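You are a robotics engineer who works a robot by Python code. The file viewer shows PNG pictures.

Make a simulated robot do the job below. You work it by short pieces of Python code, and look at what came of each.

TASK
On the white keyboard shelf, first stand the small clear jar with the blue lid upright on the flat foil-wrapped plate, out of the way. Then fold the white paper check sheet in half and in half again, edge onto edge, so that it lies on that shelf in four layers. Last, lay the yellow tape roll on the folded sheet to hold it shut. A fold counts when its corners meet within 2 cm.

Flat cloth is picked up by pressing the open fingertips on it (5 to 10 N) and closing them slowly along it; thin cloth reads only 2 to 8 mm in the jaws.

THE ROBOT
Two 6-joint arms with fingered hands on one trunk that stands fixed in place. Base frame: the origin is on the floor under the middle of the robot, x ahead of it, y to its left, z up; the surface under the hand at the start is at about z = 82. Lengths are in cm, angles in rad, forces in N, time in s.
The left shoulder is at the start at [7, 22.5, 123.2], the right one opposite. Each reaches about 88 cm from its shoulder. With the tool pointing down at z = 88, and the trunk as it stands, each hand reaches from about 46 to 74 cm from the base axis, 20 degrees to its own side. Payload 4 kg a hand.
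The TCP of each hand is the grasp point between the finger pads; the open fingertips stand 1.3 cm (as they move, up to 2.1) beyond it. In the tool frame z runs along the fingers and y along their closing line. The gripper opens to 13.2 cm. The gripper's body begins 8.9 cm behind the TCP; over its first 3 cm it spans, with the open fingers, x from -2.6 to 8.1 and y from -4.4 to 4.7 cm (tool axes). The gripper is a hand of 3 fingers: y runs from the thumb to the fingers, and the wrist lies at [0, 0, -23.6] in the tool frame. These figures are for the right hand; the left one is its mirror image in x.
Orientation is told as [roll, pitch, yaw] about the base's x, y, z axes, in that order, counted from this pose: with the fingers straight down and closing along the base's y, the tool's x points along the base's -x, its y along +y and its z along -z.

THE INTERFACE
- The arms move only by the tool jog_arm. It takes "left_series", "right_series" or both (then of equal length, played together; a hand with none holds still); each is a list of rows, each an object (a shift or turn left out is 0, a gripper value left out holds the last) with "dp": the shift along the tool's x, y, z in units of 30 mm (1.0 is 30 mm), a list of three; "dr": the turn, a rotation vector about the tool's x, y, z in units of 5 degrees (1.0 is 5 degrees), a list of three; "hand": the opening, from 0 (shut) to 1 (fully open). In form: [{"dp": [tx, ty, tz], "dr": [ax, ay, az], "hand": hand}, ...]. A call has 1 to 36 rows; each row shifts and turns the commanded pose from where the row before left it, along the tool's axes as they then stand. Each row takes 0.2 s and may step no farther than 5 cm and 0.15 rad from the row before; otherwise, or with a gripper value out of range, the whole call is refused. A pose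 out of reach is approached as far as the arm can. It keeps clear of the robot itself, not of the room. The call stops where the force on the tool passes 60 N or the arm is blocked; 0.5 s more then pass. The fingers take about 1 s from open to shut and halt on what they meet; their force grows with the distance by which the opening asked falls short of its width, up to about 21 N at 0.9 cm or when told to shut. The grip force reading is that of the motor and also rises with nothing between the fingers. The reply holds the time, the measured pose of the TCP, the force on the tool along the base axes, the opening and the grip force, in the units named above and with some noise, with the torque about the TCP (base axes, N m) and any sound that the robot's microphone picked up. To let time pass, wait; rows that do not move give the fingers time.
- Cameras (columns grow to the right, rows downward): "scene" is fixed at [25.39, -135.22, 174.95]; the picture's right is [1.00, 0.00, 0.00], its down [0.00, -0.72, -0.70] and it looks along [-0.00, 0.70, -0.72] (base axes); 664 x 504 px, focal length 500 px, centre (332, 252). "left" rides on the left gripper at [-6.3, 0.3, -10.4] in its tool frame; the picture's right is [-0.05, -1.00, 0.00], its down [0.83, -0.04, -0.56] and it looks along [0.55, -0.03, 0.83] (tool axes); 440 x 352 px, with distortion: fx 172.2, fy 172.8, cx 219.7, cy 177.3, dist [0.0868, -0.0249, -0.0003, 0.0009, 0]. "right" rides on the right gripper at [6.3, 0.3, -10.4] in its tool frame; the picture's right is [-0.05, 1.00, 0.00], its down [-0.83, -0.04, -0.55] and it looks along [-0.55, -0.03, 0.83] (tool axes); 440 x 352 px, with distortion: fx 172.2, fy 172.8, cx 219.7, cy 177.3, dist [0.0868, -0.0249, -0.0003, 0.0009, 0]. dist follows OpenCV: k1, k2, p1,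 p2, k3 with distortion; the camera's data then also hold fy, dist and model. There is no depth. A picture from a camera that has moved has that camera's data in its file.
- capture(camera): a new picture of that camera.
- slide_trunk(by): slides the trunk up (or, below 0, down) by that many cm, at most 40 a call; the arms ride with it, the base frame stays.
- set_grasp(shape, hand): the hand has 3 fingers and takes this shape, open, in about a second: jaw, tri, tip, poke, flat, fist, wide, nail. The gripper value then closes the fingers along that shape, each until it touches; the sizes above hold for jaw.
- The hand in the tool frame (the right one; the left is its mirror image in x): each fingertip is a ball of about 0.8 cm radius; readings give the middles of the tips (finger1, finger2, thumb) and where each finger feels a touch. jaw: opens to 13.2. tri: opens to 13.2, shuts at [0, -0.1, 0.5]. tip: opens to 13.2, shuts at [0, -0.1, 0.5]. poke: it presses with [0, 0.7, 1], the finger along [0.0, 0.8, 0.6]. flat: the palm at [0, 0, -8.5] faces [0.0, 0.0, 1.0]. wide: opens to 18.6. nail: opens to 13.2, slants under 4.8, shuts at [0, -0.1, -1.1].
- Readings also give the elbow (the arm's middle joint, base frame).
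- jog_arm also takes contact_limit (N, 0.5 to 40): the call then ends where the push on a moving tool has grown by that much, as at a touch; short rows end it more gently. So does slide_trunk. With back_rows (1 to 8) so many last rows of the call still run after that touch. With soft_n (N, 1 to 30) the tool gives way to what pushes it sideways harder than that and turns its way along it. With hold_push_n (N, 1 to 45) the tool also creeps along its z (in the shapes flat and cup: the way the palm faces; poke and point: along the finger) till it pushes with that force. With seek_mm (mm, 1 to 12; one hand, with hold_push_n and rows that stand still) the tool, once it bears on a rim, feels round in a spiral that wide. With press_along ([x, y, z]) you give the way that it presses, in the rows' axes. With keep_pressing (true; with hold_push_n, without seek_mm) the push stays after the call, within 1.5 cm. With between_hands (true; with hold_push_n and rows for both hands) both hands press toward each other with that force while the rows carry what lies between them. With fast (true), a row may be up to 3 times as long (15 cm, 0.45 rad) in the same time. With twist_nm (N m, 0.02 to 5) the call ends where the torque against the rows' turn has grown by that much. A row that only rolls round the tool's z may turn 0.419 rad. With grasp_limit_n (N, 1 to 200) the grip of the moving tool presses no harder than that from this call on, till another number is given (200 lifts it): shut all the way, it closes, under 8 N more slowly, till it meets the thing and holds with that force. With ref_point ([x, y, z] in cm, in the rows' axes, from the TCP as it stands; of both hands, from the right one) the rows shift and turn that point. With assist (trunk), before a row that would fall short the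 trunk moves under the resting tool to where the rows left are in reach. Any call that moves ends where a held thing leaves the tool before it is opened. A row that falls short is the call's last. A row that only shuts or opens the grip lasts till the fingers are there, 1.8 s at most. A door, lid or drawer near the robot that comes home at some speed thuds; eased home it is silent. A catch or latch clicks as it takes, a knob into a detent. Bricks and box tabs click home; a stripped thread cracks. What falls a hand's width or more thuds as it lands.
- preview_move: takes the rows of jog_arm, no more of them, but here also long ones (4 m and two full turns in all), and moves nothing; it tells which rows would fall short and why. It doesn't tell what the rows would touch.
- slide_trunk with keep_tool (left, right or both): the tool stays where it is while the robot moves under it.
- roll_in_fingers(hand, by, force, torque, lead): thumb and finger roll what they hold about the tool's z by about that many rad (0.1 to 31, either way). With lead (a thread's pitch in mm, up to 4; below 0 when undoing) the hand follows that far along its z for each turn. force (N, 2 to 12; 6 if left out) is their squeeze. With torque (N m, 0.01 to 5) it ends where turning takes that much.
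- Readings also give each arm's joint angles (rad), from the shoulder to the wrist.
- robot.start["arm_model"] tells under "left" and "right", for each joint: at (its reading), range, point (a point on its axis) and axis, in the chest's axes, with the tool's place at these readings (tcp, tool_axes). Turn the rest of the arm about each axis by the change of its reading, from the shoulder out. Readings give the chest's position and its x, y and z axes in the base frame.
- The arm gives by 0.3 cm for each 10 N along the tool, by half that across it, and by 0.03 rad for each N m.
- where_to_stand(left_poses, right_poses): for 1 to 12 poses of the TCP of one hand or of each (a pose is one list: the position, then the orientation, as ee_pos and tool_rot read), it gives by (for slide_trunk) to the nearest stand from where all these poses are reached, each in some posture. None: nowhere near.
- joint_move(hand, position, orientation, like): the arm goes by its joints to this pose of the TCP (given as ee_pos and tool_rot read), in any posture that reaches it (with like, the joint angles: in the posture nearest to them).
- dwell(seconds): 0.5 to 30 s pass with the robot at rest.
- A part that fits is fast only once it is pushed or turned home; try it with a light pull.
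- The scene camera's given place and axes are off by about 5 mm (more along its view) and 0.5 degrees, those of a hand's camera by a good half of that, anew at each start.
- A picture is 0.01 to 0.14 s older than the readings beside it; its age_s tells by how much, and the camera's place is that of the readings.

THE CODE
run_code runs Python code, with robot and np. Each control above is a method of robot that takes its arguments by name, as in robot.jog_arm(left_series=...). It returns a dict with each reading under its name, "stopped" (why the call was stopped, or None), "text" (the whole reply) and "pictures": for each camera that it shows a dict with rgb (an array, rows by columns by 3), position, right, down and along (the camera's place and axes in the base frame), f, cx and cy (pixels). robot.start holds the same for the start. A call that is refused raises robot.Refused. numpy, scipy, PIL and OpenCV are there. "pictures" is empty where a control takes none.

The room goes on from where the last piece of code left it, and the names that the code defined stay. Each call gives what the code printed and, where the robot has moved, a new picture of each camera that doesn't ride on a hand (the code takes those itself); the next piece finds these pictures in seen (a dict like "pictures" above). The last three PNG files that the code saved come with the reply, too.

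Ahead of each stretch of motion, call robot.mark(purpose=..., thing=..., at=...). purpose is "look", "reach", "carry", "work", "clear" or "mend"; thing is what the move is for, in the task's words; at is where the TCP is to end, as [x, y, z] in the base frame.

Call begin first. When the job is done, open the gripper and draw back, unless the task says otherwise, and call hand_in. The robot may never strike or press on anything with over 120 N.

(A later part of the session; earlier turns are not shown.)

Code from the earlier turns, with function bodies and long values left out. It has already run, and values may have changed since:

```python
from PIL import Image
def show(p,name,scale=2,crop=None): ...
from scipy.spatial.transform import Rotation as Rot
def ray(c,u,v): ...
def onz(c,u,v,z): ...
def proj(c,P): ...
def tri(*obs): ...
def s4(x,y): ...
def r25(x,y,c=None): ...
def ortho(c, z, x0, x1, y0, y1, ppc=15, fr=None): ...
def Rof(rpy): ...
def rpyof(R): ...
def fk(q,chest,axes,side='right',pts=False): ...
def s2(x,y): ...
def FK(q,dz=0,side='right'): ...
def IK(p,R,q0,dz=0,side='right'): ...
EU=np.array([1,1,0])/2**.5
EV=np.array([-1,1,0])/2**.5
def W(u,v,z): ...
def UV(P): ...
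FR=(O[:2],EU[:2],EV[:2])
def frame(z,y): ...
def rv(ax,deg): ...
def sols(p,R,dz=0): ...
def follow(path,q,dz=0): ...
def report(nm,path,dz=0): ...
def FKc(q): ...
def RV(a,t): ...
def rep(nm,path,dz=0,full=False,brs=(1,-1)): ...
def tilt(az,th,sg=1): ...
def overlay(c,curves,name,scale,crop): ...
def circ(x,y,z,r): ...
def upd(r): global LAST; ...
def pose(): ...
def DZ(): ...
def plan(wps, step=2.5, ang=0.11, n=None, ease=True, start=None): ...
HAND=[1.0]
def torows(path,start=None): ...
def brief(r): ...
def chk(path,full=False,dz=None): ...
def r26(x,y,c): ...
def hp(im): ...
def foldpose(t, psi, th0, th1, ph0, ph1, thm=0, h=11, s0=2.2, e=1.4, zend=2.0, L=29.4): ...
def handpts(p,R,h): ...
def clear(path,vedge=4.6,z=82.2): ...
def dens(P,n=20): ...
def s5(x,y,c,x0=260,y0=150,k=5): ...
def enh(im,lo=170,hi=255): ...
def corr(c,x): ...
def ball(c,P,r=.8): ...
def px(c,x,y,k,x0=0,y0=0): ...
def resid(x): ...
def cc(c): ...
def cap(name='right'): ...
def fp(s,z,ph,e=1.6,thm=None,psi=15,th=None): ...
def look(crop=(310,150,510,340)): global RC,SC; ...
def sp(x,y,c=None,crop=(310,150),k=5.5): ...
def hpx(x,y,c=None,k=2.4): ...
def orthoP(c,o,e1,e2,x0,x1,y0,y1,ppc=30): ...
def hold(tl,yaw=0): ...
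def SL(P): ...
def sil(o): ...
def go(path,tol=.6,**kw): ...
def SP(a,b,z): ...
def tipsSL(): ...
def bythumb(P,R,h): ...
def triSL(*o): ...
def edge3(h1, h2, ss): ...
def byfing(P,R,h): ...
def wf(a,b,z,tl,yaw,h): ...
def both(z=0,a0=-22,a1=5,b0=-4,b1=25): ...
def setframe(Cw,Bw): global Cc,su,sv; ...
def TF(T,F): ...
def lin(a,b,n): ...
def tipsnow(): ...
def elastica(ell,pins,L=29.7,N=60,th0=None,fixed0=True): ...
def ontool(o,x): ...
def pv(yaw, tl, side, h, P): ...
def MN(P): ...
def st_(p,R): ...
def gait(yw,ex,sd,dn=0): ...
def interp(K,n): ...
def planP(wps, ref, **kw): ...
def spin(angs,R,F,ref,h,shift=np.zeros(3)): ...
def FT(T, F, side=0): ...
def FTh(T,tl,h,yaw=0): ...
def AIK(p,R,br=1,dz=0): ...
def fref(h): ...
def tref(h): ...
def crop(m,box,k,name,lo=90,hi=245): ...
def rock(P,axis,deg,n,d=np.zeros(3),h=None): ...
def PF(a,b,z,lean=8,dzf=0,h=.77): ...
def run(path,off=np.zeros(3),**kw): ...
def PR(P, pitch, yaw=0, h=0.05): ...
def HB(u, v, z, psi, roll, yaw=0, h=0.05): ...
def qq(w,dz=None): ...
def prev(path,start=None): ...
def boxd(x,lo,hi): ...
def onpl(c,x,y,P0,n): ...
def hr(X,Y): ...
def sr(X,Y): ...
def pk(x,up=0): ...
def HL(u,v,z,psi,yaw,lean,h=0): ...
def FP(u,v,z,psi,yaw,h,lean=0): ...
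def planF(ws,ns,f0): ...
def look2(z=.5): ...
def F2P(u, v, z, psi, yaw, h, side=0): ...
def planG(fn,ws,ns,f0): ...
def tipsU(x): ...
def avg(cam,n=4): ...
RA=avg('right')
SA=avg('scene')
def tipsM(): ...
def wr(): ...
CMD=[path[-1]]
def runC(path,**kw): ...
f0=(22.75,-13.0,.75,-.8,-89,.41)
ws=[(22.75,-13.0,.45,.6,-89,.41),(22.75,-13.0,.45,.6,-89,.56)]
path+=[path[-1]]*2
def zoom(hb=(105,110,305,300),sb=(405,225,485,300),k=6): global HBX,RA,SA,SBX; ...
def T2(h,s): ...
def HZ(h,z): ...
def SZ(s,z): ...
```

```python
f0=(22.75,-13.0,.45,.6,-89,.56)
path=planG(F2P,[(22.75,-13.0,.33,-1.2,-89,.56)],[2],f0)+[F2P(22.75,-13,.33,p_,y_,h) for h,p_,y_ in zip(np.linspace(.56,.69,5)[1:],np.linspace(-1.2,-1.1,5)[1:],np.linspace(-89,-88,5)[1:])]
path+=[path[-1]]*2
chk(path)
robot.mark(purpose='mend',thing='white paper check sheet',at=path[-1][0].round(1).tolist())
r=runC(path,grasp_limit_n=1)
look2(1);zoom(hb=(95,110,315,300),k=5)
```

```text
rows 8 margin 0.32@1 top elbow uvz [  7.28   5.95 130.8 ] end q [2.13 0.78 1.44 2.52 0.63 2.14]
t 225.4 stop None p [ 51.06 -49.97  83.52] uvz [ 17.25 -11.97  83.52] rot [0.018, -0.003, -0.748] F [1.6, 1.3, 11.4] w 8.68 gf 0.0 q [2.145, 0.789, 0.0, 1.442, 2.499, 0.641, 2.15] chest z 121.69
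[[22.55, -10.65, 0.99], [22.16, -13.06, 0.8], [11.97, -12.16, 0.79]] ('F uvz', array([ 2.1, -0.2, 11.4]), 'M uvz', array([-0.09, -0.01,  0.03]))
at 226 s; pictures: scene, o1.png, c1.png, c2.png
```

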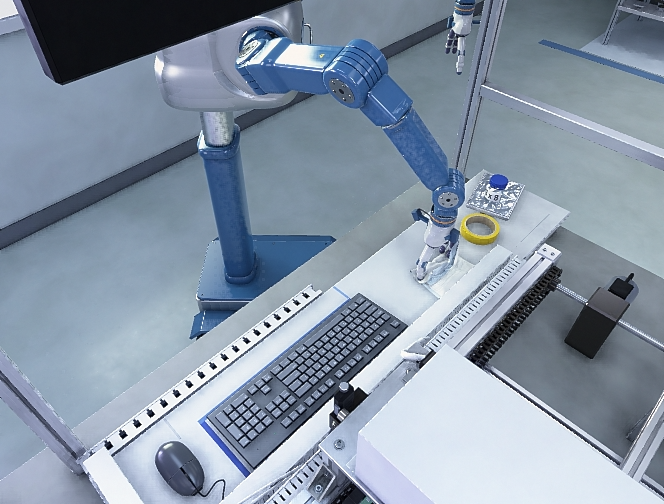

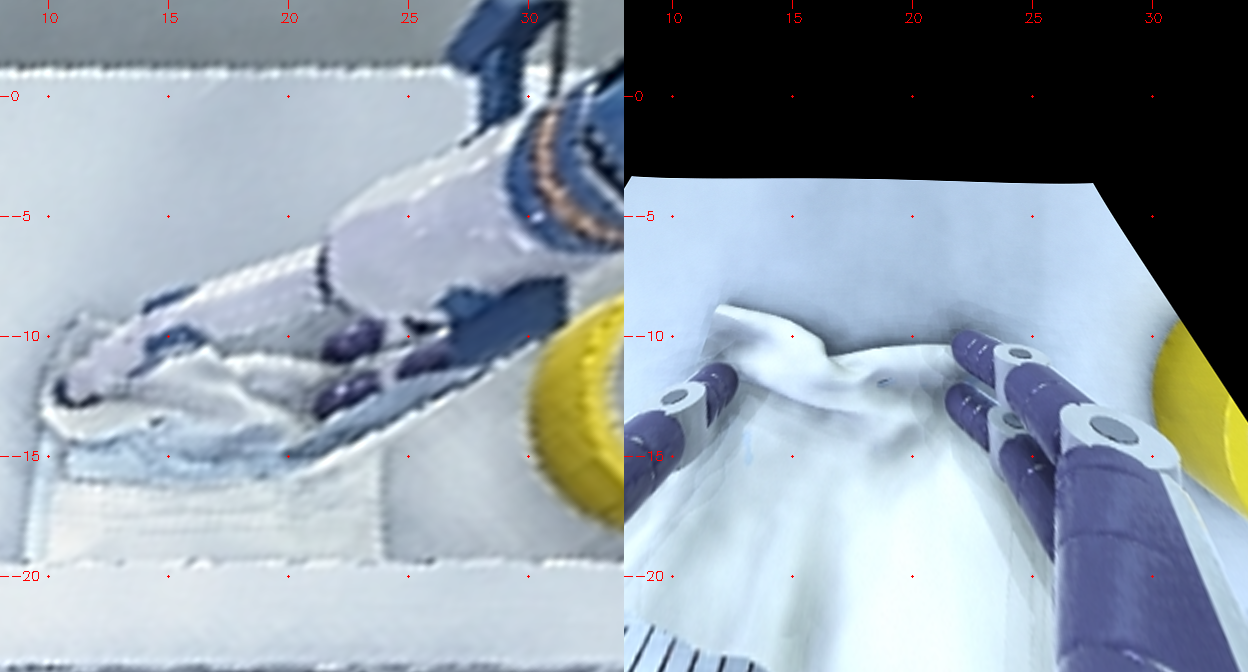

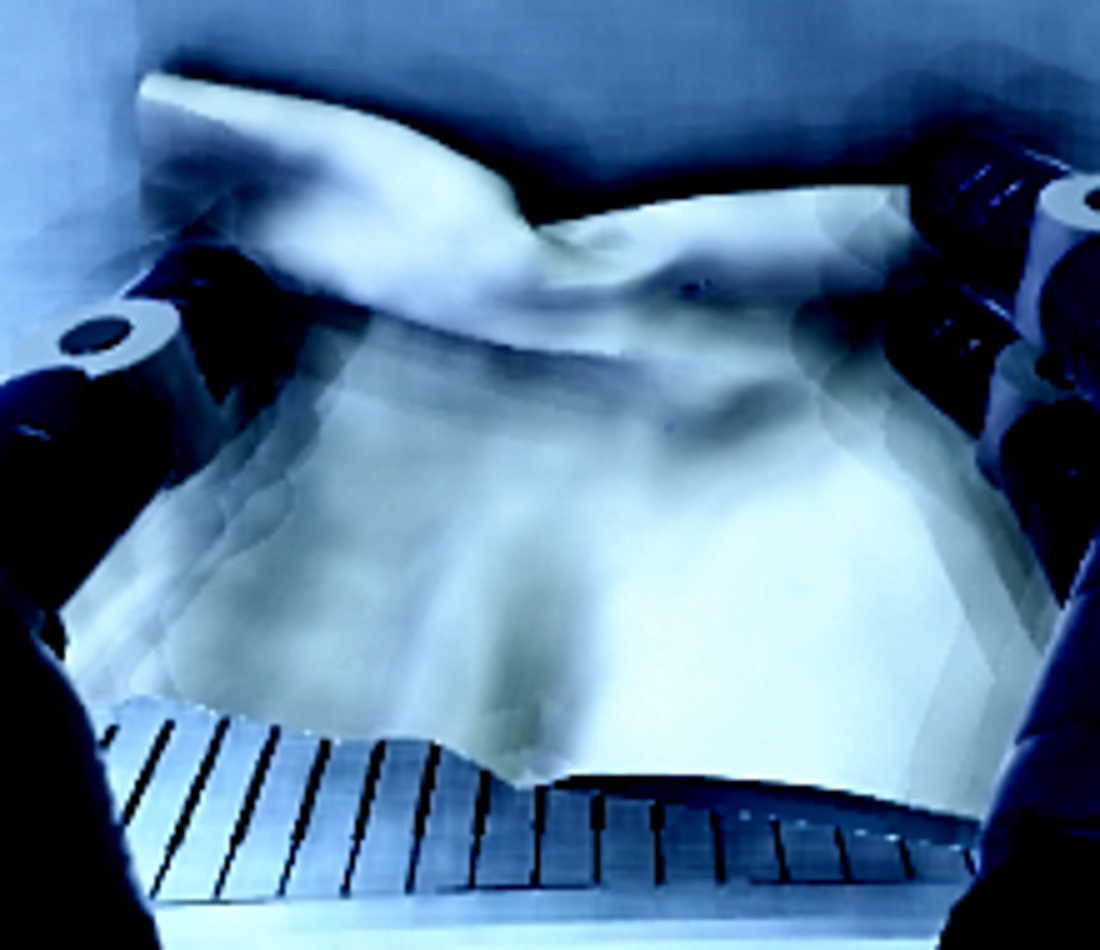

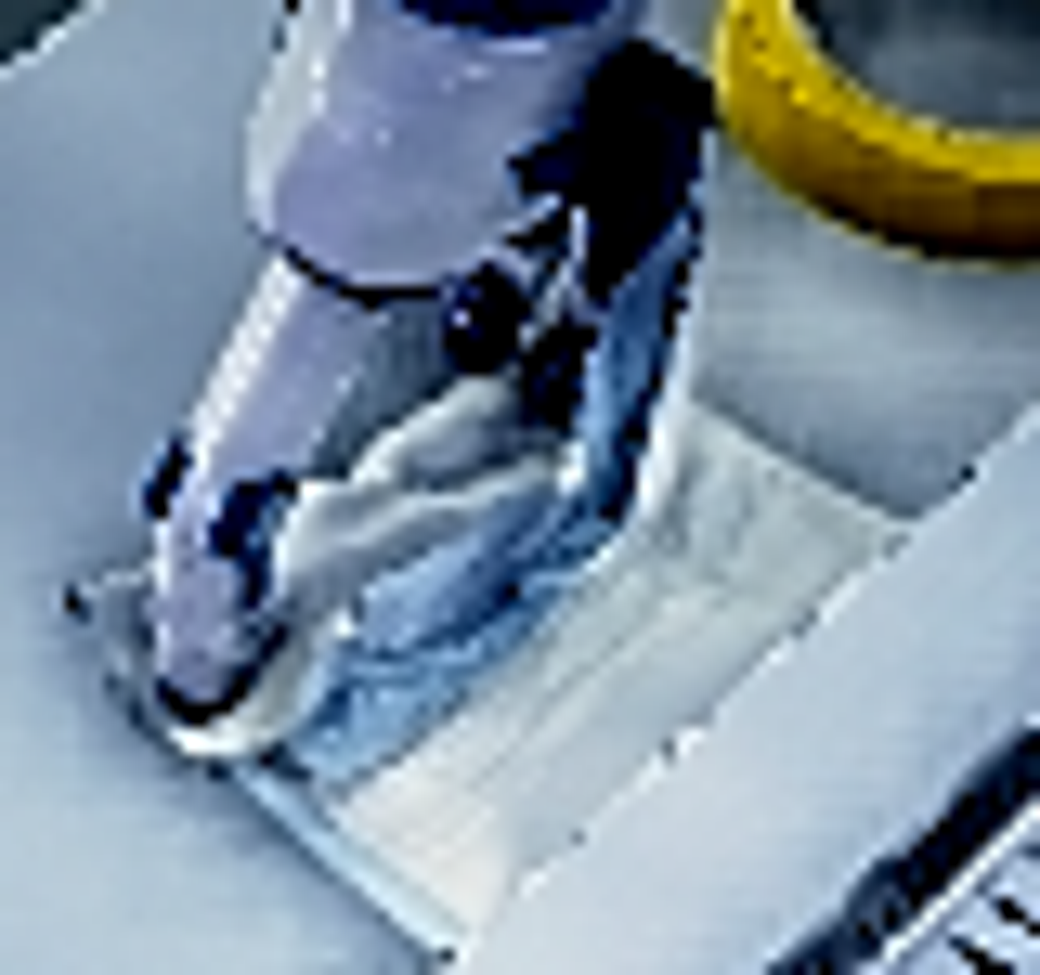

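```python
print([(j['range']) for j in robot.start['arm_model']['right']['joints']] if 'joints' in robot.start['arm_model']['right'] else robot.start['arm_model']['right'])
def TP(u,v,z,lu,lv,yaw,h,tip=2):
    # pose by one tip's centre (0 f1, 1 f2, 2 thumb, 3 fingers' middle, 4 TCP); lu, lv: wrist lean toward +u, +v
    R=Rot.from_rotvec(np.radians(lu)*EV-np.radians(lv)*EU).as_matrix()@HB(0,0,0,0,0,yaw)[1]
    t=np.array(([1.22,h*6.6+.8,.52],[-1.22,h*6.6+.8,.52],[0,-h*6.6-.92,.42],[0,h*6.6+.8,.52],[0,0,0])[tip])
    return (W(u,v,82.15+z)-R@t,R,h)
x=TP(12,-17,1,10,0,0,.4);print(UV(x[0]-x[1][:,2]*10)-UV(x[0]))
x=TP(12,-17,1,0,10,0,.4);print(UV(x[0]-x[1][:,2]*10)-UV(x[0]))
for (u,v) in [(12,-17),(12,-19.5),(15,-19.5)]:
  for lu,lv in [(0,0),(0,-10),(10,-10),(20,-10),(20,-20),(30,-15),(-10,0)]:
    x=TP(u,v,1,lu,lv,0,.4)
    print(u,v,lu,lv,[ (np.round(AIK(x[0],x[1],br,dz)[0],2).tolist(),round(float(AIK(x[0],x[1],br,dz)[1]),2)) for br in (1,-1) for dz in (DZ(),)])
```

```text
{'at': [3.00232, 1.48702, 0.0, 1.94657, 1.61042, 1.46241, 1.94657], 'range': [[-1.15192, 2.96706], [-0.40143, 2.56563], [0.0, 0.0], [0.03491, 2.51327], [-2.86234, 2.86234], [-2.00713, 2.00713], [-3.00197, 3.00197]], 'point': [[4.64, -15.49, 0.14], [4.64, -22.49, 0.14], [4.74, -32.13, 0.94], [7.95, -54.63, 2.46], [18.41, -53.7, 1.12], [38.27, -45.8, -1.95], [38.08, -45.84, -7.45]], 'axis': [[0.0, -1.0, 0.0001], [0.9928, 0.0, -0.1198], [0.0, 0.0, 0.0], [0.1194, 0.0837, 0.9893], [0.9198, 0.3658, -0.142], [-0.3687, 0.9295, 0.0058], [-0.0338, -0.0071, -0.9994]], 'slides': [False, False, False, False, False, False, False], 'tcp': [37.47, -45.97, -25.57], 'tool_axes': [[-0.9994, -0.0019, 0.0338], [-0.0021, 1.0, -0.007], [-0.0338, -0.0071, -0.9994]]}
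[1.74 0.   9.85]
[0.   1.74 9.85]
12 -17 0 0 [([2.19, 0.93, 1.41, 2.37, 0.7, 0.59], 0.49), ([2.19, 0.93, 1.41, -0.77, -0.7, -2.55], 0.45)]
12 -17 0 -10 [([2.04, 0.84, 1.17, 2.73, 0.94, 0.31], 0.13), ([2.04, 0.84, 1.17, -0.41, -0.94, -2.83], 0.17)]
12 -17 10 -10 [([1.98, 0.73, 1.13, 2.65, 1.0, 0.44], 0.21), ([1.98, 0.73, 1.13, -0.49, -1.0, -2.7], 0.3)]
12 -17 20 -10 [([1.9, 0.62, 1.06, 2.6, 1.09, 0.55], 0.27), ([1.9, 0.62, 1.06, -0.55, -1.09, -2.6], 0.41)]
12 -17 20 -20 [([1.69, 0.58, 0.69, 2.82, 1.4, 0.34], 0.04), ([1.69, 0.58, 0.69, -0.32, -1.4, -2.8], 0.2)]
12 -17 30 -15 [([1.7, 0.51, 0.78, 2.66, 1.35, 0.51], 0.2), ([1.7, 0.51, 0.78, -0.48, -1.35, -2.64], 0.37)]
12 -17 -10 0 [([2.26, 1.07, 1.42, 2.46, 0.67, 0.41], 0.4), ([2.26, 1.07, 1.42, -0.68, -0.67, -2.73], 0.27)]
12 -19.5 0 0 [([2.1, 0.87, 1.27, 2.55, 0.73, 0.44], 0.31), ([2.1, 0.87, 1.27, -0.59, -0.73, -2.7], 0.3)]
12 -19.5 0 -10 [([1.93, 0.79, 1.0, 2.86, 1.02, 0.22], -0.0), ([1.93, 0.79, 1.0, -0.28, -1.02, -2.93], 0.08)]
12 -19.5 10 -10 [([1.88, 0.7, 0.95, 2.76, 1.07, 0.35], 0.1), ([1.88, 0.7, 0.95, -0.38, -1.07, -2.79], 0.21)]
12 -19.5 20 -10 [([1.79, 0.6, 0.87, 2.69, 1.17, 0.45], 0.18), ([1.79, 0.6, 0.87, -0.46, -1.17, -2.69], 0.31)]
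12 -19.5 20 -20 [([1.4, 0.56, 0.19, 2.98, 1.64, 0.23], -0.12), ([1.4, 0.56, 0.19, -0.16, -1.64, -2.91], -0.03)]
12 -19.5 30 -15 [([1.52, 0.5, 0.43, 2.76, 1.5, 0.39], 0.1), ([1.52, 0.5, 0.43, -0.38, -1.5, -2.75], 0.25)]
12 -19.5 -10 0 [([2.15, 0.99, 1.28, 2.69, 0.7, 0.24], 0.17), ([2.15, 0.99, 1.28, -0.45, -0.7, -2.9], 0.1)]
15 -19.5 0 0 [([2.06, 0.79, 1.25, 2.64, 0.73, 0.45], 0.22), ([2.06, 0.79, 1.25, -0.5, -0.73, -2.7], 0.31)]
15 -19.5 0 -10 [([1.9, 0.73, 0.97, 2.92, 1.02, 0.24], -0.06), ([1.9, 0.73, 0.97, -0.22, -1.02, -2.91], 0.1)]
15 -19.5 10 -10 [([1.84, 0.63, 0.91, 2.82, 1.1, 0.37], 0.04), ([1.84, 0.63, 0.91, -0.32, -1.1, -2.77], 0.23)]
15 -19.5 20 -10 [([1.75, 0.54, 0.8, 2.74, 1.21, 0.46], 0.12), ([1.75, 0.54, 0.8, -0.4, -1.21, -2.68], 0.32)]
15 -19.5 20 -20 [([1.41, 0.52, 0.19, 2.99, 1.66, 0.27], -0.12), ([1.41, 0.52, 0.19, -0.16, -1.66, -2.87], -0.1)]
15 -19.5 30 -15 [([1.39, 0.45, 0.19, 2.83, 1.63, 0.38], -0.04), ([1.39, 0.45, 0.19, -0.31, -1.63, -2.76], -0.04)]
15 -19.5 -10 0 [([2.1, 0.9, 1.27, 2.78, 0.67, 0.24], 0.08), ([2.1, 0.9, 1.27, -0.36, -0.67, -2.9], 0.1)]
at 226 s; pictures: none, as the robot has not moved
```

```python
print(tipsU(CMD[0]))
TH=lambda u,v,z,lu,lv,yaw,h:TP(u,v,z,lu,lv,yaw,h,2)
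t0=tipsU(CMD[0])[2]
f0=(t0[0],t0[1],t0[2],-1.1,0,-88,.69)
print(tipsU(TH(*f0)))
ws=[(12.0,-11.9,1.5,-1,0,-88,.69),(12.2,-10.6,3.6,1,0,-78,.69),(12.5,-9.8,5.8,5,0,-50,.56),(12.6,-9.8,6.6,8,-2,-22,.44)]
path=planG(TH,ws,[2,3,5,6],f0);path+=[path[-1]]
chk(path);prev(path,CMD[0][:2])
robot.mark(purpose='reach',thing='white paper check sheet',at=path[-1][0].round(1).tolist())
r=runC(path,grasp_limit_n=2)
look2(1);zoom(hb=(95,60,335,300),k=4)
```

```text
[[22.7, -10.6, 0.3], [22.7, -13.0, 0.3], [11.9, -12.2, 0.2], [23.3, -13.0, 4.5]]
[[22.7, -10.6, 0.3], [22.8, -13.0, 0.3], [11.9, -12.2, 0.2], [23.3, -13.0, 4.4]]
rows 17 margin 0.36@0 top elbow uvz [  0.74   7.99 134.53] end q [2.44 0.91 1.73 2.04 0.9  1.39]
every row is in reach
t 229.7 stop None p [ 44.61 -48.31  89.12] uvz [13.86 -6.24 89.12] rot [-0.021, 0.149, 0.404] F [0.5, -0.2, -0.7] w 5.82 gf 0.0 q [2.447, 0.918, 0.0, 1.73, 2.032, 0.909, 1.391] chest z 121.55
[[13.99, -2.32, 6.64], [16.2, -3.21, 6.25], [12.32, -9.87, 6.54]] ('F uvz', array([ 0.2, -0.5, -0.7]), 'M uvz', array([ 0.  ,  0.06, -0.04]))
at 230 s; pictures: scene, o1.png, c1.png, c2.png
```

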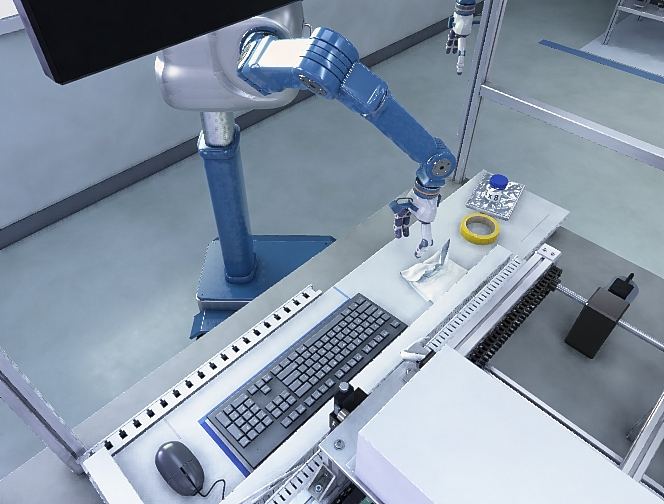

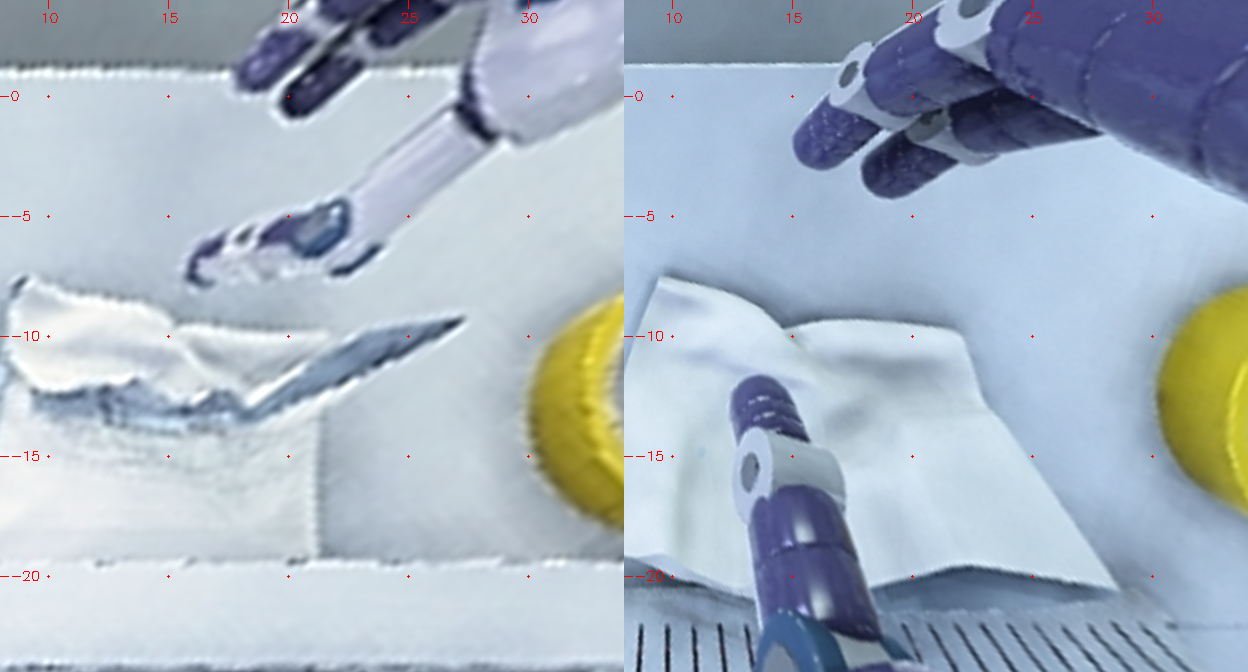

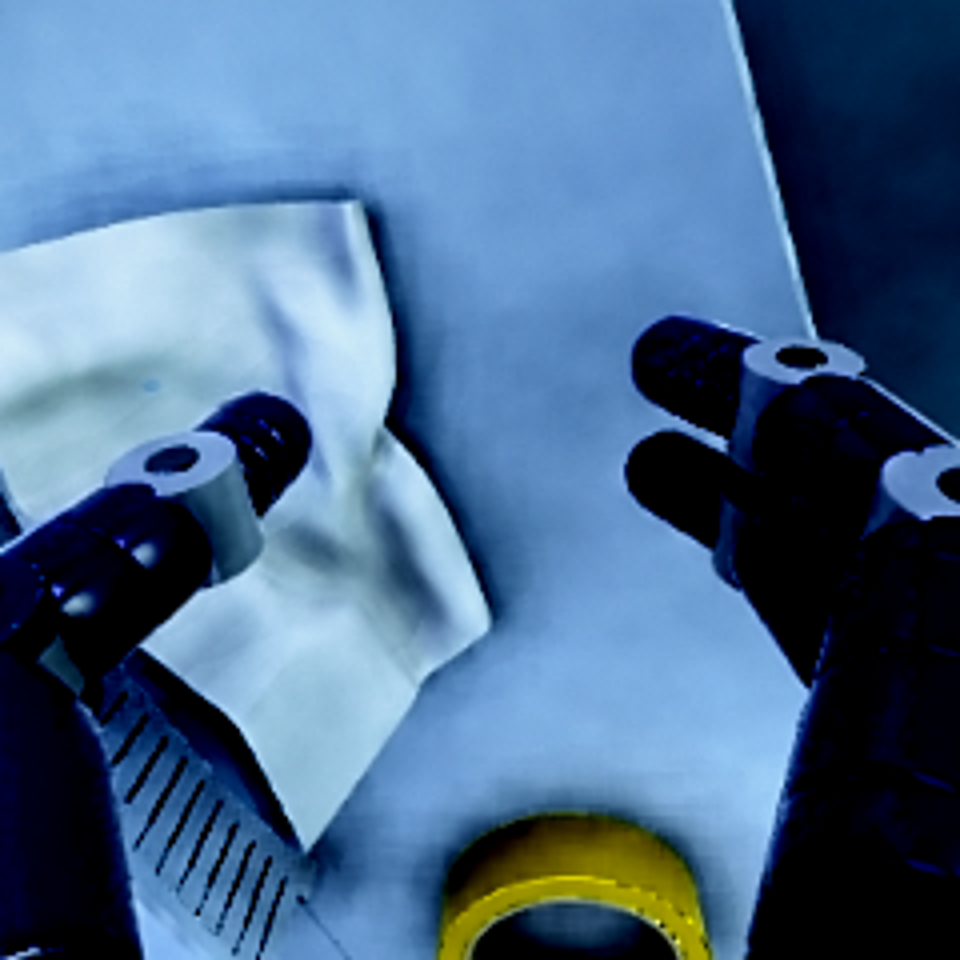

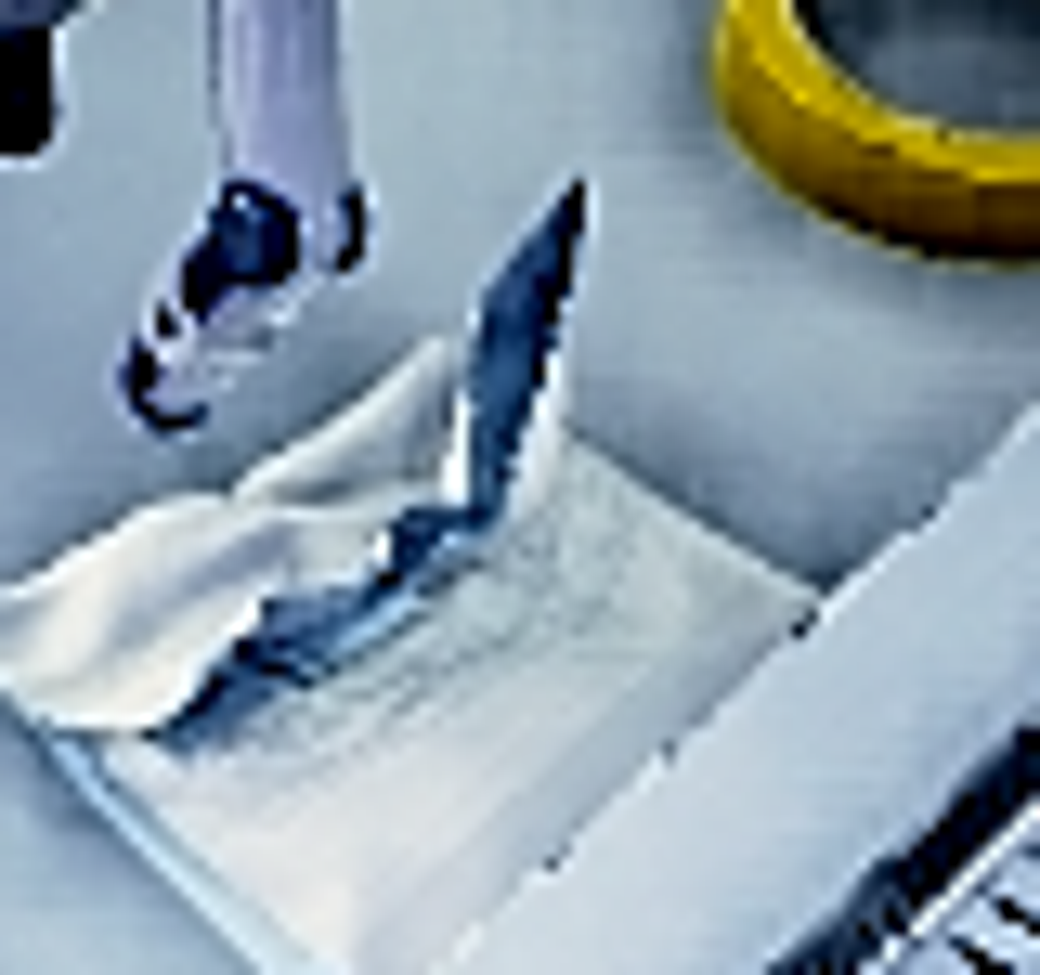

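```python
zoom(hb=(50,85,250,300),sb=(395,232,475,310),k=5)
Image.fromarray(np.hstack([ortho(c,82.15,2,28,-24,-2,24,FR) for c in (SC,RC)])).save('o1.png')
```

```text
at 230 s; pictures: c1.png, c2.png, o1.png
```

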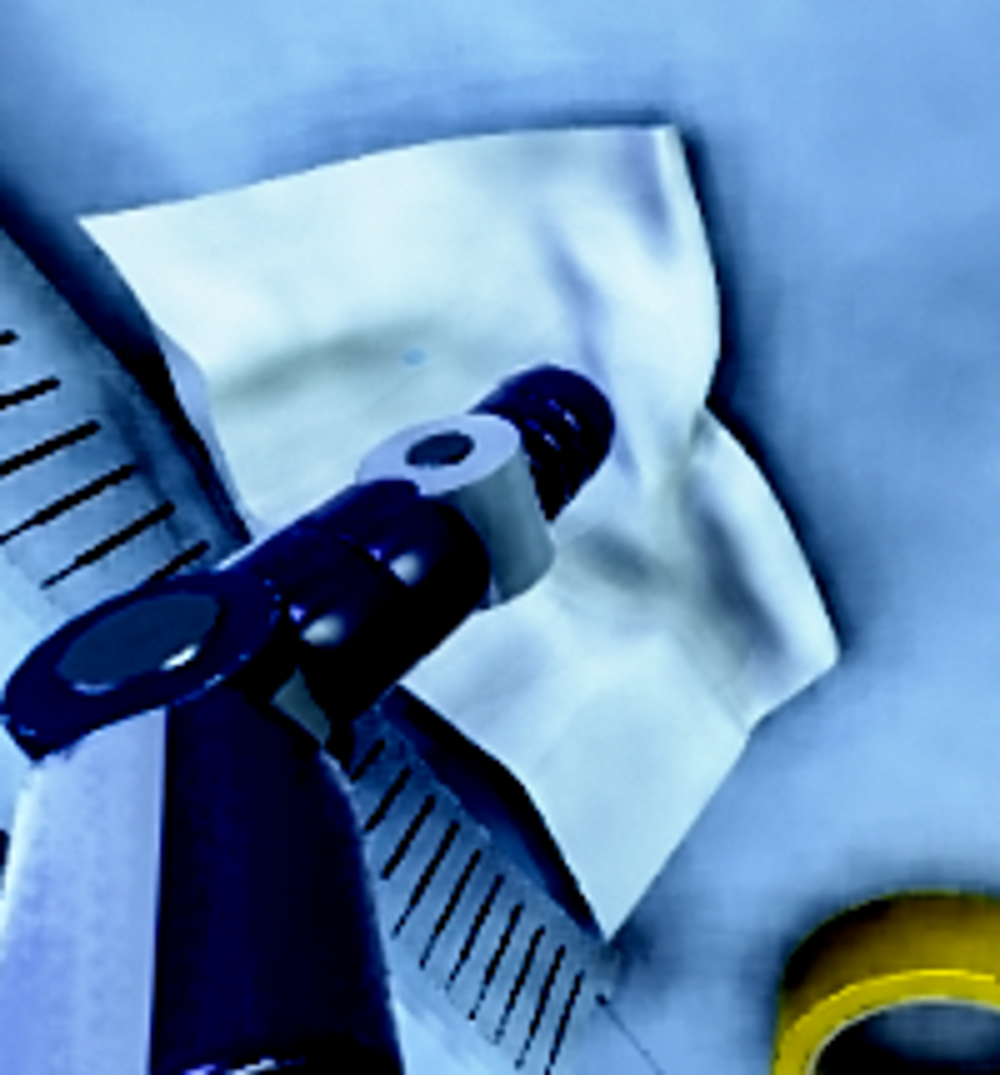

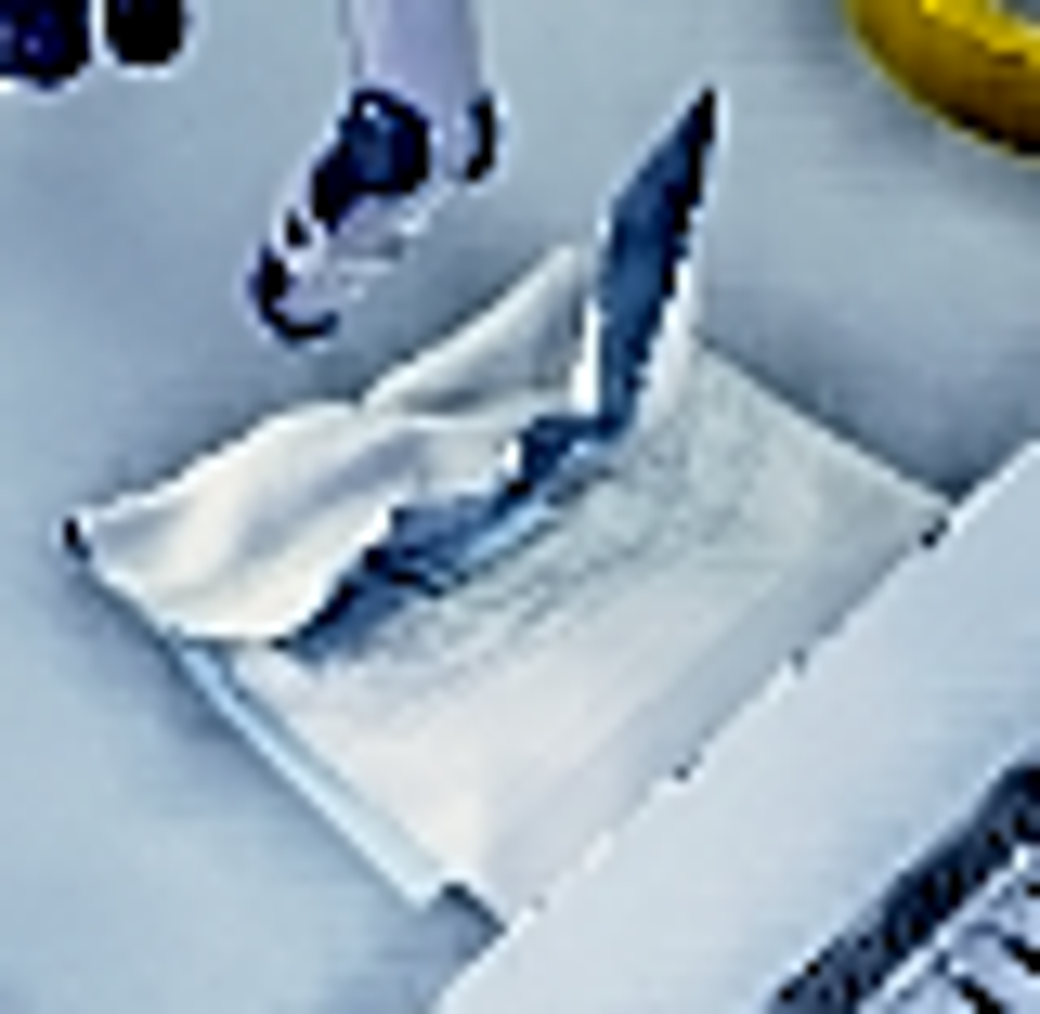

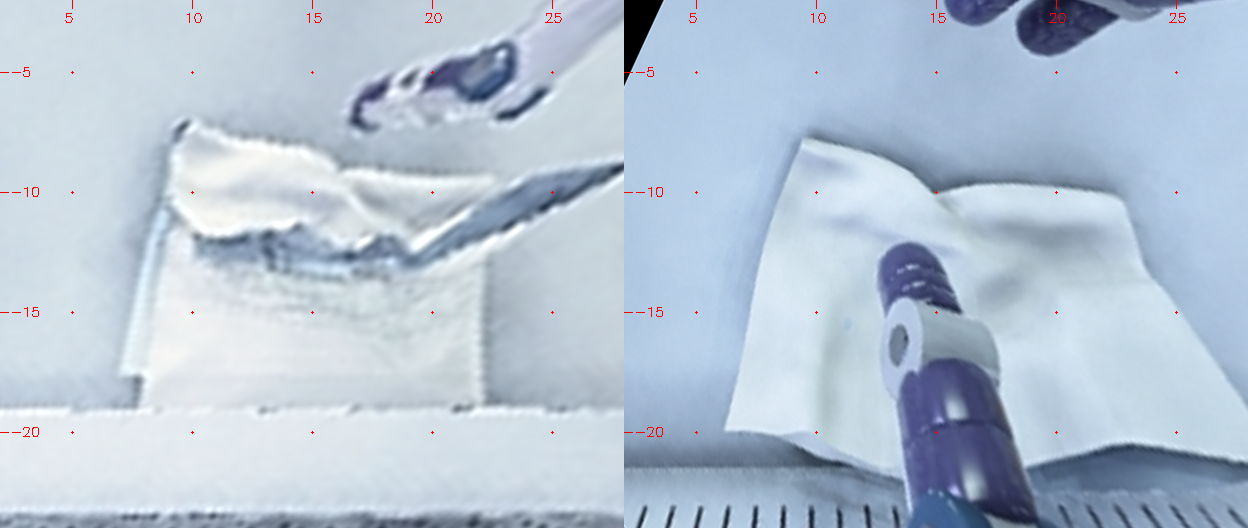

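```python
P={}
for n,h,s in [('kink',(672,128),(70,525)),('A',(78,217),(280,645)),('notch',(708,405),(358,407)),('lobe',(720,320),(290,412)),('rimfold',(838,655),(572,248)),('rimcorner',(610,938),(712,88)),('e1',(520,780),(610,420)),('e1b',(520,780),(605,200)),('e2',(395,688),(530,420)),('e2b',(395,688),(610,420)),('e3',(205,390),(395,512)),('e3b',(150,320),(375,550)),('freemid',(450,140),(165,628))]:
    P[n]=T2(h,s);print(n,P[n])
for s in [(415,905),(450,885),(500,930),(945,500),(695,340),(170,650),(210,650)]:
    print(s,[SZ(s,z).tolist() for z in (0,.5,1)])
d=lambda a,b:np.linalg.norm(P[a][0]-P[b][0]).round(1)
print(d('kink','freemid')+d('freemid','A'),d('kink','lobe')+d('lobe','notch')+d('notch','rimfold'),d('rimfold','rimcorner'),d('A','rimcorner'))
```

```text
kink (array([ 9.4, -7.5,  0.6]), 0.15)
A (array([  6.8, -14.6,   5.3]), 0.66)
notch (array([14.8, -9.7,  1.3]), 0.23)
lobe (array([13.4, -8.7,  1.4]), 0.51)
rimfold (array([21.9, -9.9,  0.8]), 0.07)
rimcorner (array([ 20.2, -12.9,   8.6]), 0.14)
e1 (array([ 17.3, -14.7,   4.9]), 1.75)
e1b (array([ 17.1, -13. ,   7.9]), 0.19)
e2 (array([ 14.4, -14.5,   6.2]), 1.24)
e2b (array([ 15.2, -15.4,   5.8]), 0.73)
e3 (array([  9.7, -14.3,   6.2]), 0.35)
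e3b (array([  8.7, -14.5,   6. ]), 0.2)
freemid (array([  7.9, -11. ,   1.7]), 0.24)
(415, 905) [[7.0, -17.5], [6.6, -17.7], [6.2, -17.9]]
(450, 885) [[7.8, -17.7], [7.4, -17.9], [7.0, -18.1]]
(500, 930) [[7.6, -18.9], [7.2, -19.1], [6.8, -19.3]]
(945, 500) [[22.1, -18.7], [21.7, -18.8], [21.2, -19.0]]
(695, 340) [[22.2, -12.7], [21.8, -13.0], [21.3, -13.2]]
(170, 650) [[8.6, -10.5], [8.2, -10.7], [7.9, -11.0]]
(210, 650) [[9.1, -11.0], [8.8, -11.3], [8.4, -11.5]]
9.2 13.1 8.5 13.9
at 230 s; pictures: none, as the robot has not moved
```

```python
f0=(12.6,-9.8,6.6,8,-2,-22,.44)
ws=[(11.6,-9.0,4.6,5,3,-62,.54),(10.9,-9.0,2.4,1,8,-98,.567),(10.8,-9.1,1.2,.5,8,-107,.567),(10.8,-9.1,.62,.8,8,-109,.567)]
path=planG(TH,ws,[7,6,3,2],f0);path+=[path[-1]]*2
for x in path[::2]: print(tipsU(x))
chk(path);prev(path,CMD[0][:2])
x=TH(10.8,-9.1,.1,.8,8,-97,.73);print(tipsU(x));chk([x])
```

```text
[[14.9, -2.2, 6.1], [17.1, -3.3, 5.8], [12.4, -9.6, 6.4], [18.2, -2.3, 9.8]]
[[16.3, -2.1, 5.2], [18.2, -3.7, 5.0], [12.1, -9.3, 5.8], [19.4, -2.8, 9.0]]
[[17.7, -2.7, 4.3], [19.2, -4.6, 4.2], [11.9, -9.1, 5.2], [20.5, -3.8, 8.2]]
[[18.8, -3.8, 3.6], [19.9, -6.0, 3.6], [11.6, -9.0, 4.6], [21.2, -5.3, 7.6]]
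[[19.7, -5.5, 3.0], [20.3, -7.9, 3.1], [11.3, -9.0, 3.9], [21.5, -7.2, 7.2]]
[[20.2, -7.5, 2.6], [20.3, -9.9, 2.9], [11.1, -9.0, 3.2], [21.4, -9.4, 6.9]]
[[20.2, -9.1, 2.1], [19.8, -11.5, 2.5], [10.9, -9.0, 2.4], [20.9, -11.0, 6.6]]
[[20.0, -10.3, 1.5], [19.4, -12.6, 1.9], [10.8, -9.1, 1.6], [20.4, -12.3, 6.0]]
[[19.9, -10.8, 0.9], [19.2, -13.1, 1.3], [10.8, -9.1, 0.9], [20.1, -12.9, 5.4]]
[[19.9, -10.9, 0.7], [19.1, -13.2, 1.0], [10.8, -9.1, 0.6], [20.1, -13.0, 5.1]]
rows 20 margin -0.01@17 top elbow uvz [ -0.12   8.13 134.25] end q [2.27 0.91 1.67 1.89 0.56 3.01]
every row is in reach
[[22.2, -9.3, -0.1], [21.9, -11.7, 0.2], [10.8, -9.1, 0.1], [22.4, -11.2, 4.3]]
rows 1 margin 0.15@0 top elbow uvz [  3.11   6.54 131.77] end q [2.24 0.86 1.69 1.91 0.52 2.85]
at 230 s; pictures: scene
```

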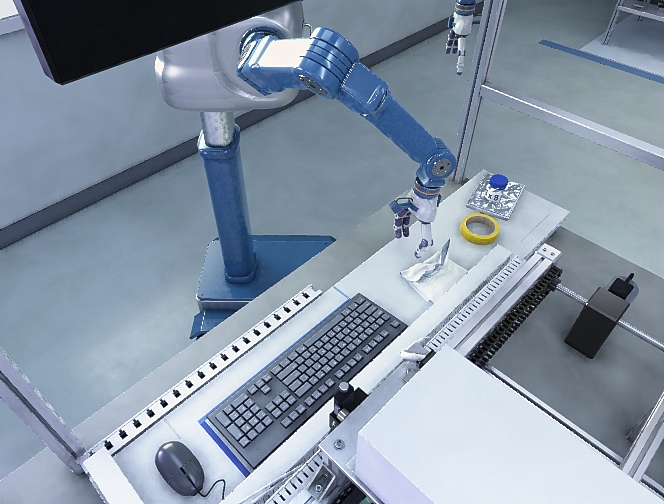

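```python
f0=(12.6,-9.8,6.6,8,-2,-22,.44)
ws=[(11.7,-9.1,4.8,3,2,-62,.54),(11.0,-9.2,2.6,-2,6,-98,.567),(10.9,-9.25,1.3,-1,6,-105,.567),(10.9,-9.25,.62,.4,6,-106,.567)]
path=planG(TH,ws,[7,6,3,2],f0);path+=[path[-1]]*2
for x in path[8::2]: print(tipsU(x))
chk(path)
robot.mark(purpose='mend',thing='white paper check sheet',at=path[-1][0].round(1).tolist())
r=runC(path,grasp_limit_n=1)
def look3(z=.5):
    look();Image.fromarray(np.hstack([ortho(c,82.15+z,3,29,-23,-3,24,FR) for c in (SC,RC)])).save('o1.png')
look3()
```

```text
[[19.8, -5.6, 3.7], [20.5, -8.0, 3.8], [11.4, -9.1, 4.1], [21.5, -7.5, 7.9]]
[[20.3, -7.7, 3.3], [20.4, -10.1, 3.5], [11.2, -9.2, 3.4], [21.2, -9.7, 7.7]]
[[20.3, -9.3, 2.8], [19.9, -11.7, 3.1], [11.0, -9.2, 2.6], [20.7, -11.4, 7.2]]
[[20.1, -10.2, 2.0], [19.6, -12.6, 2.2], [10.9, -9.2, 1.7], [20.4, -12.4, 6.3]]
[[20.1, -10.6, 1.0], [19.4, -12.9, 1.3], [10.9, -9.2, 0.9], [20.3, -12.7, 5.4]]
[[20.1, -10.6, 0.6], [19.4, -13.0, 0.8], [10.9, -9.2, 0.6], [20.4, -12.8, 5.0]]
rows 20 margin 0.14@17 top elbow uvz [ -0.3    8.16 134.21] end q [2.26 0.9  1.64 2.01 0.57 2.86]
t 234.0 stop None p [ 48.47 -50.56  83.51] uvz [ 15.   -10.56  83.51] rot [0.021, -0.099, -1.062] F [-0.7, 0.0, 4.8] w 7.3 gf 0.1 q [2.265, 0.911, 0.0, 1.637, 2.011, 0.583, 2.841] chest z 121.63
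[[19.69, -10.67, 0.81], [19.09, -12.92, 1.11], [10.52, -9.26, 0.9]] ('F uvz', array([-0.5,  0.5,  4.8]), 'M uvz', array([ 0.02, -0.12,  0.05]))
at 234 s; pictures: scene, r1.png, s.png, o1.png
```

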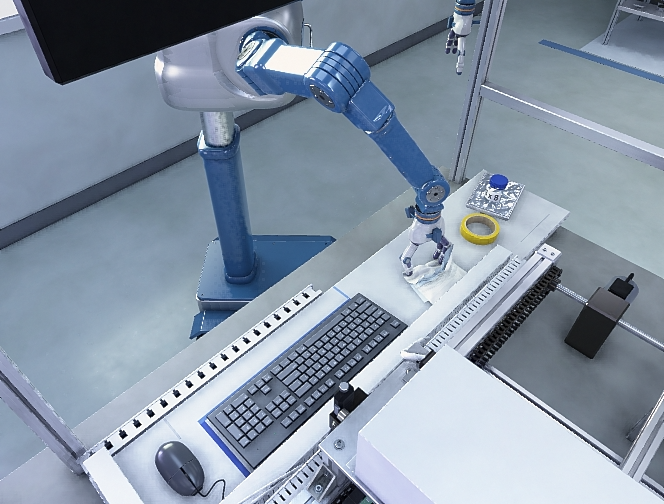

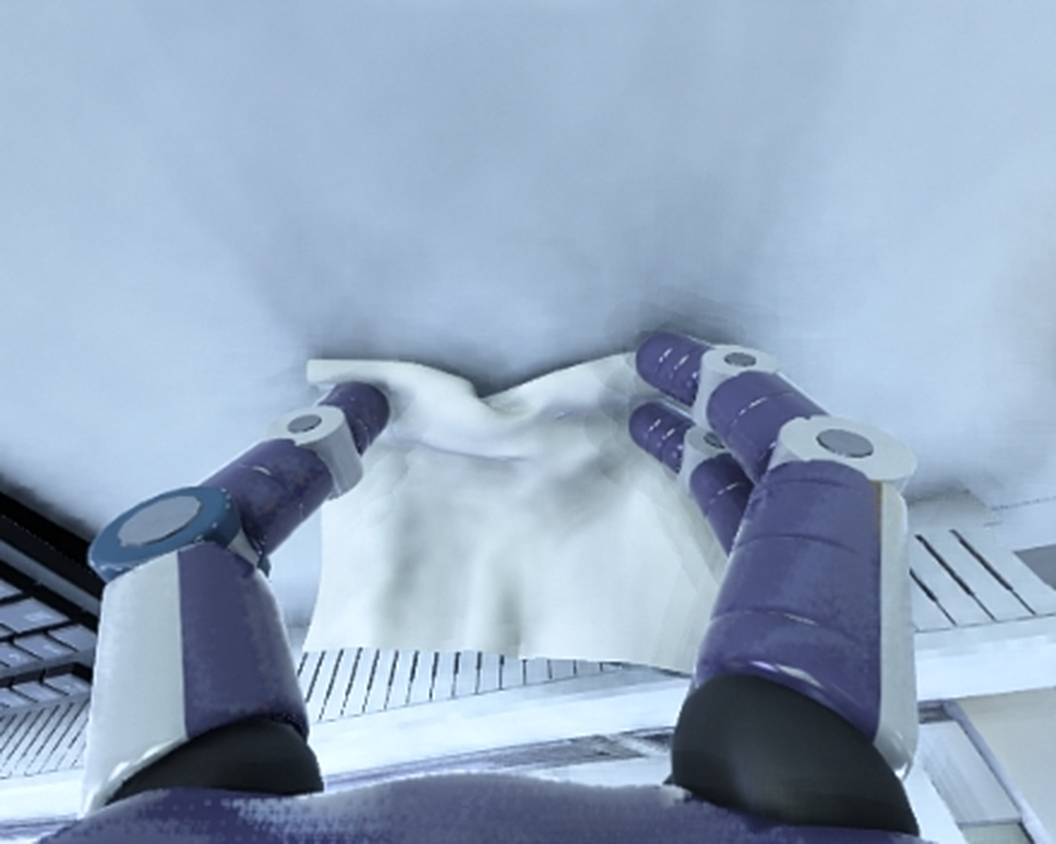

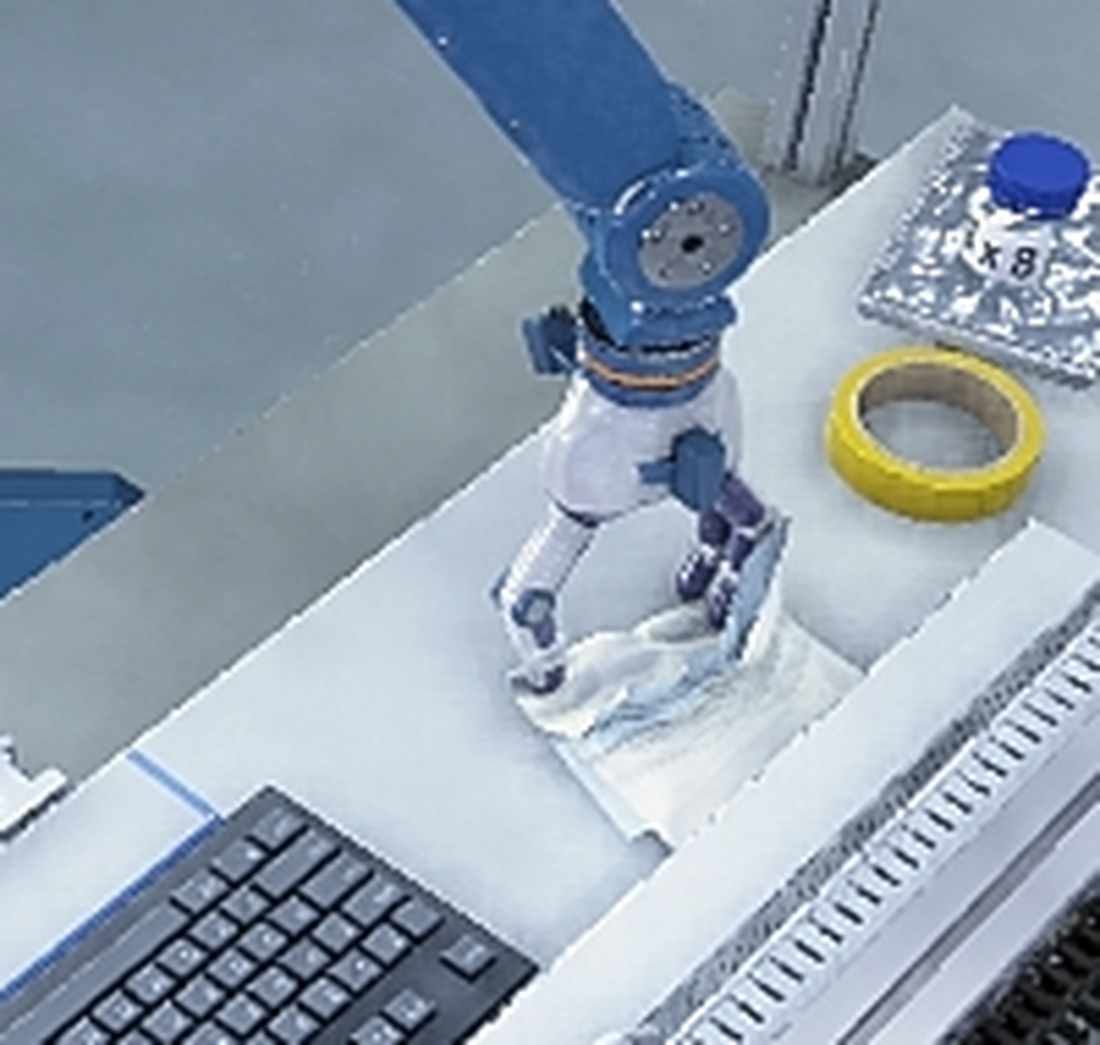

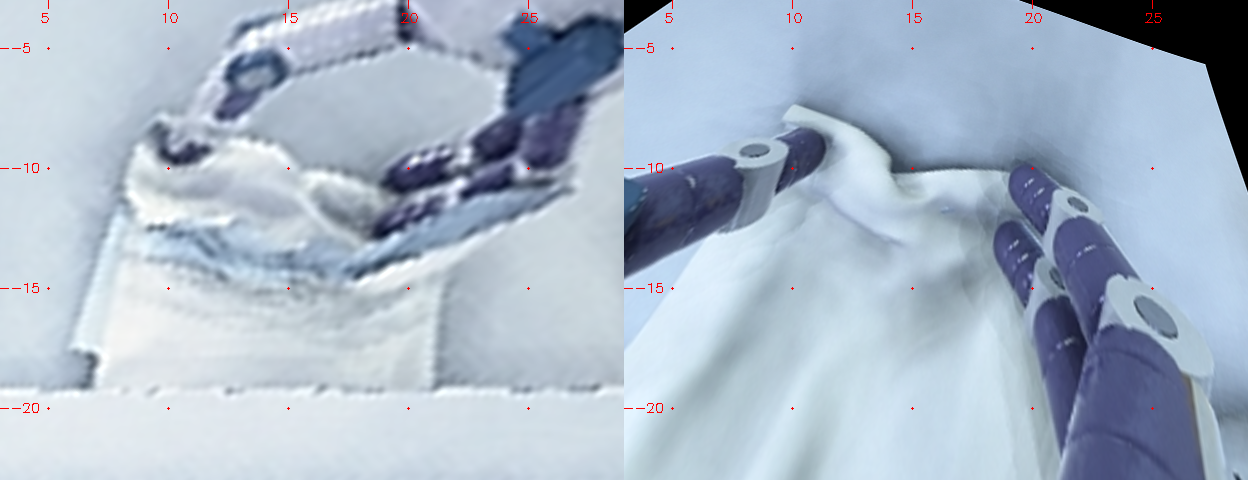

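```python
f0=(10.9,-9.25,.62,.4,6,-106,.567)
path=planG(TH,[(10.9,-9.25,.0,-.6,6,-106,.567)],[3],f0)+[TH(10.9,-9.25,0,-.4,6,y_,h) for h,y_ in zip(np.linspace(.567,.745,7)[1:],np.linspace(-106,-99,7)[1:])]
path+=[path[-1]]*3
print(tipsU(path[2]),tipsU(path[-1]));chk(path)
robot.mark(purpose='mend',thing='white paper check sheet',at=path[-1][0].round(1).tolist())
r=runC(path,grasp_limit_n=1)
look3()
```

```text
[[20.1, -10.6, 0.1], [19.4, -12.9, 0.4], [10.9, -9.2, 0.0], [20.3, -12.8, 4.5]] [[22.5, -9.9, 0.0], [22.1, -12.3, 0.3], [10.9, -9.2, 0.0], [22.5, -11.9, 4.4]]
rows 12 margin 0.15@0 top elbow uvz [  3.31   6.43 131.6 ] end q [2.22 0.86 1.64 2.06 0.52 2.74]
t 236.5 stop None p [ 49.25 -49.18  83.43] uvz [ 16.53 -10.13  83.43] rot [0.016, -0.102, -0.94] F [0.9, -1.6, 15.9] w 10.26 gf 0.9 q [2.238, 0.859, 0.0, 1.634, 2.066, 0.548, 2.717] chest z 121.5
[[22.64, -9.84, 0.79], [21.99, -12.27, 0.93], [10.35, -9.26, 0.78]] ('F uvz', array([-0.5, -1.8, 15.9]), 'M uvz', array([ 0.09,  0.16, -0.12]))
at 237 s; pictures: scene, r1.png, s.png, o1.png
```

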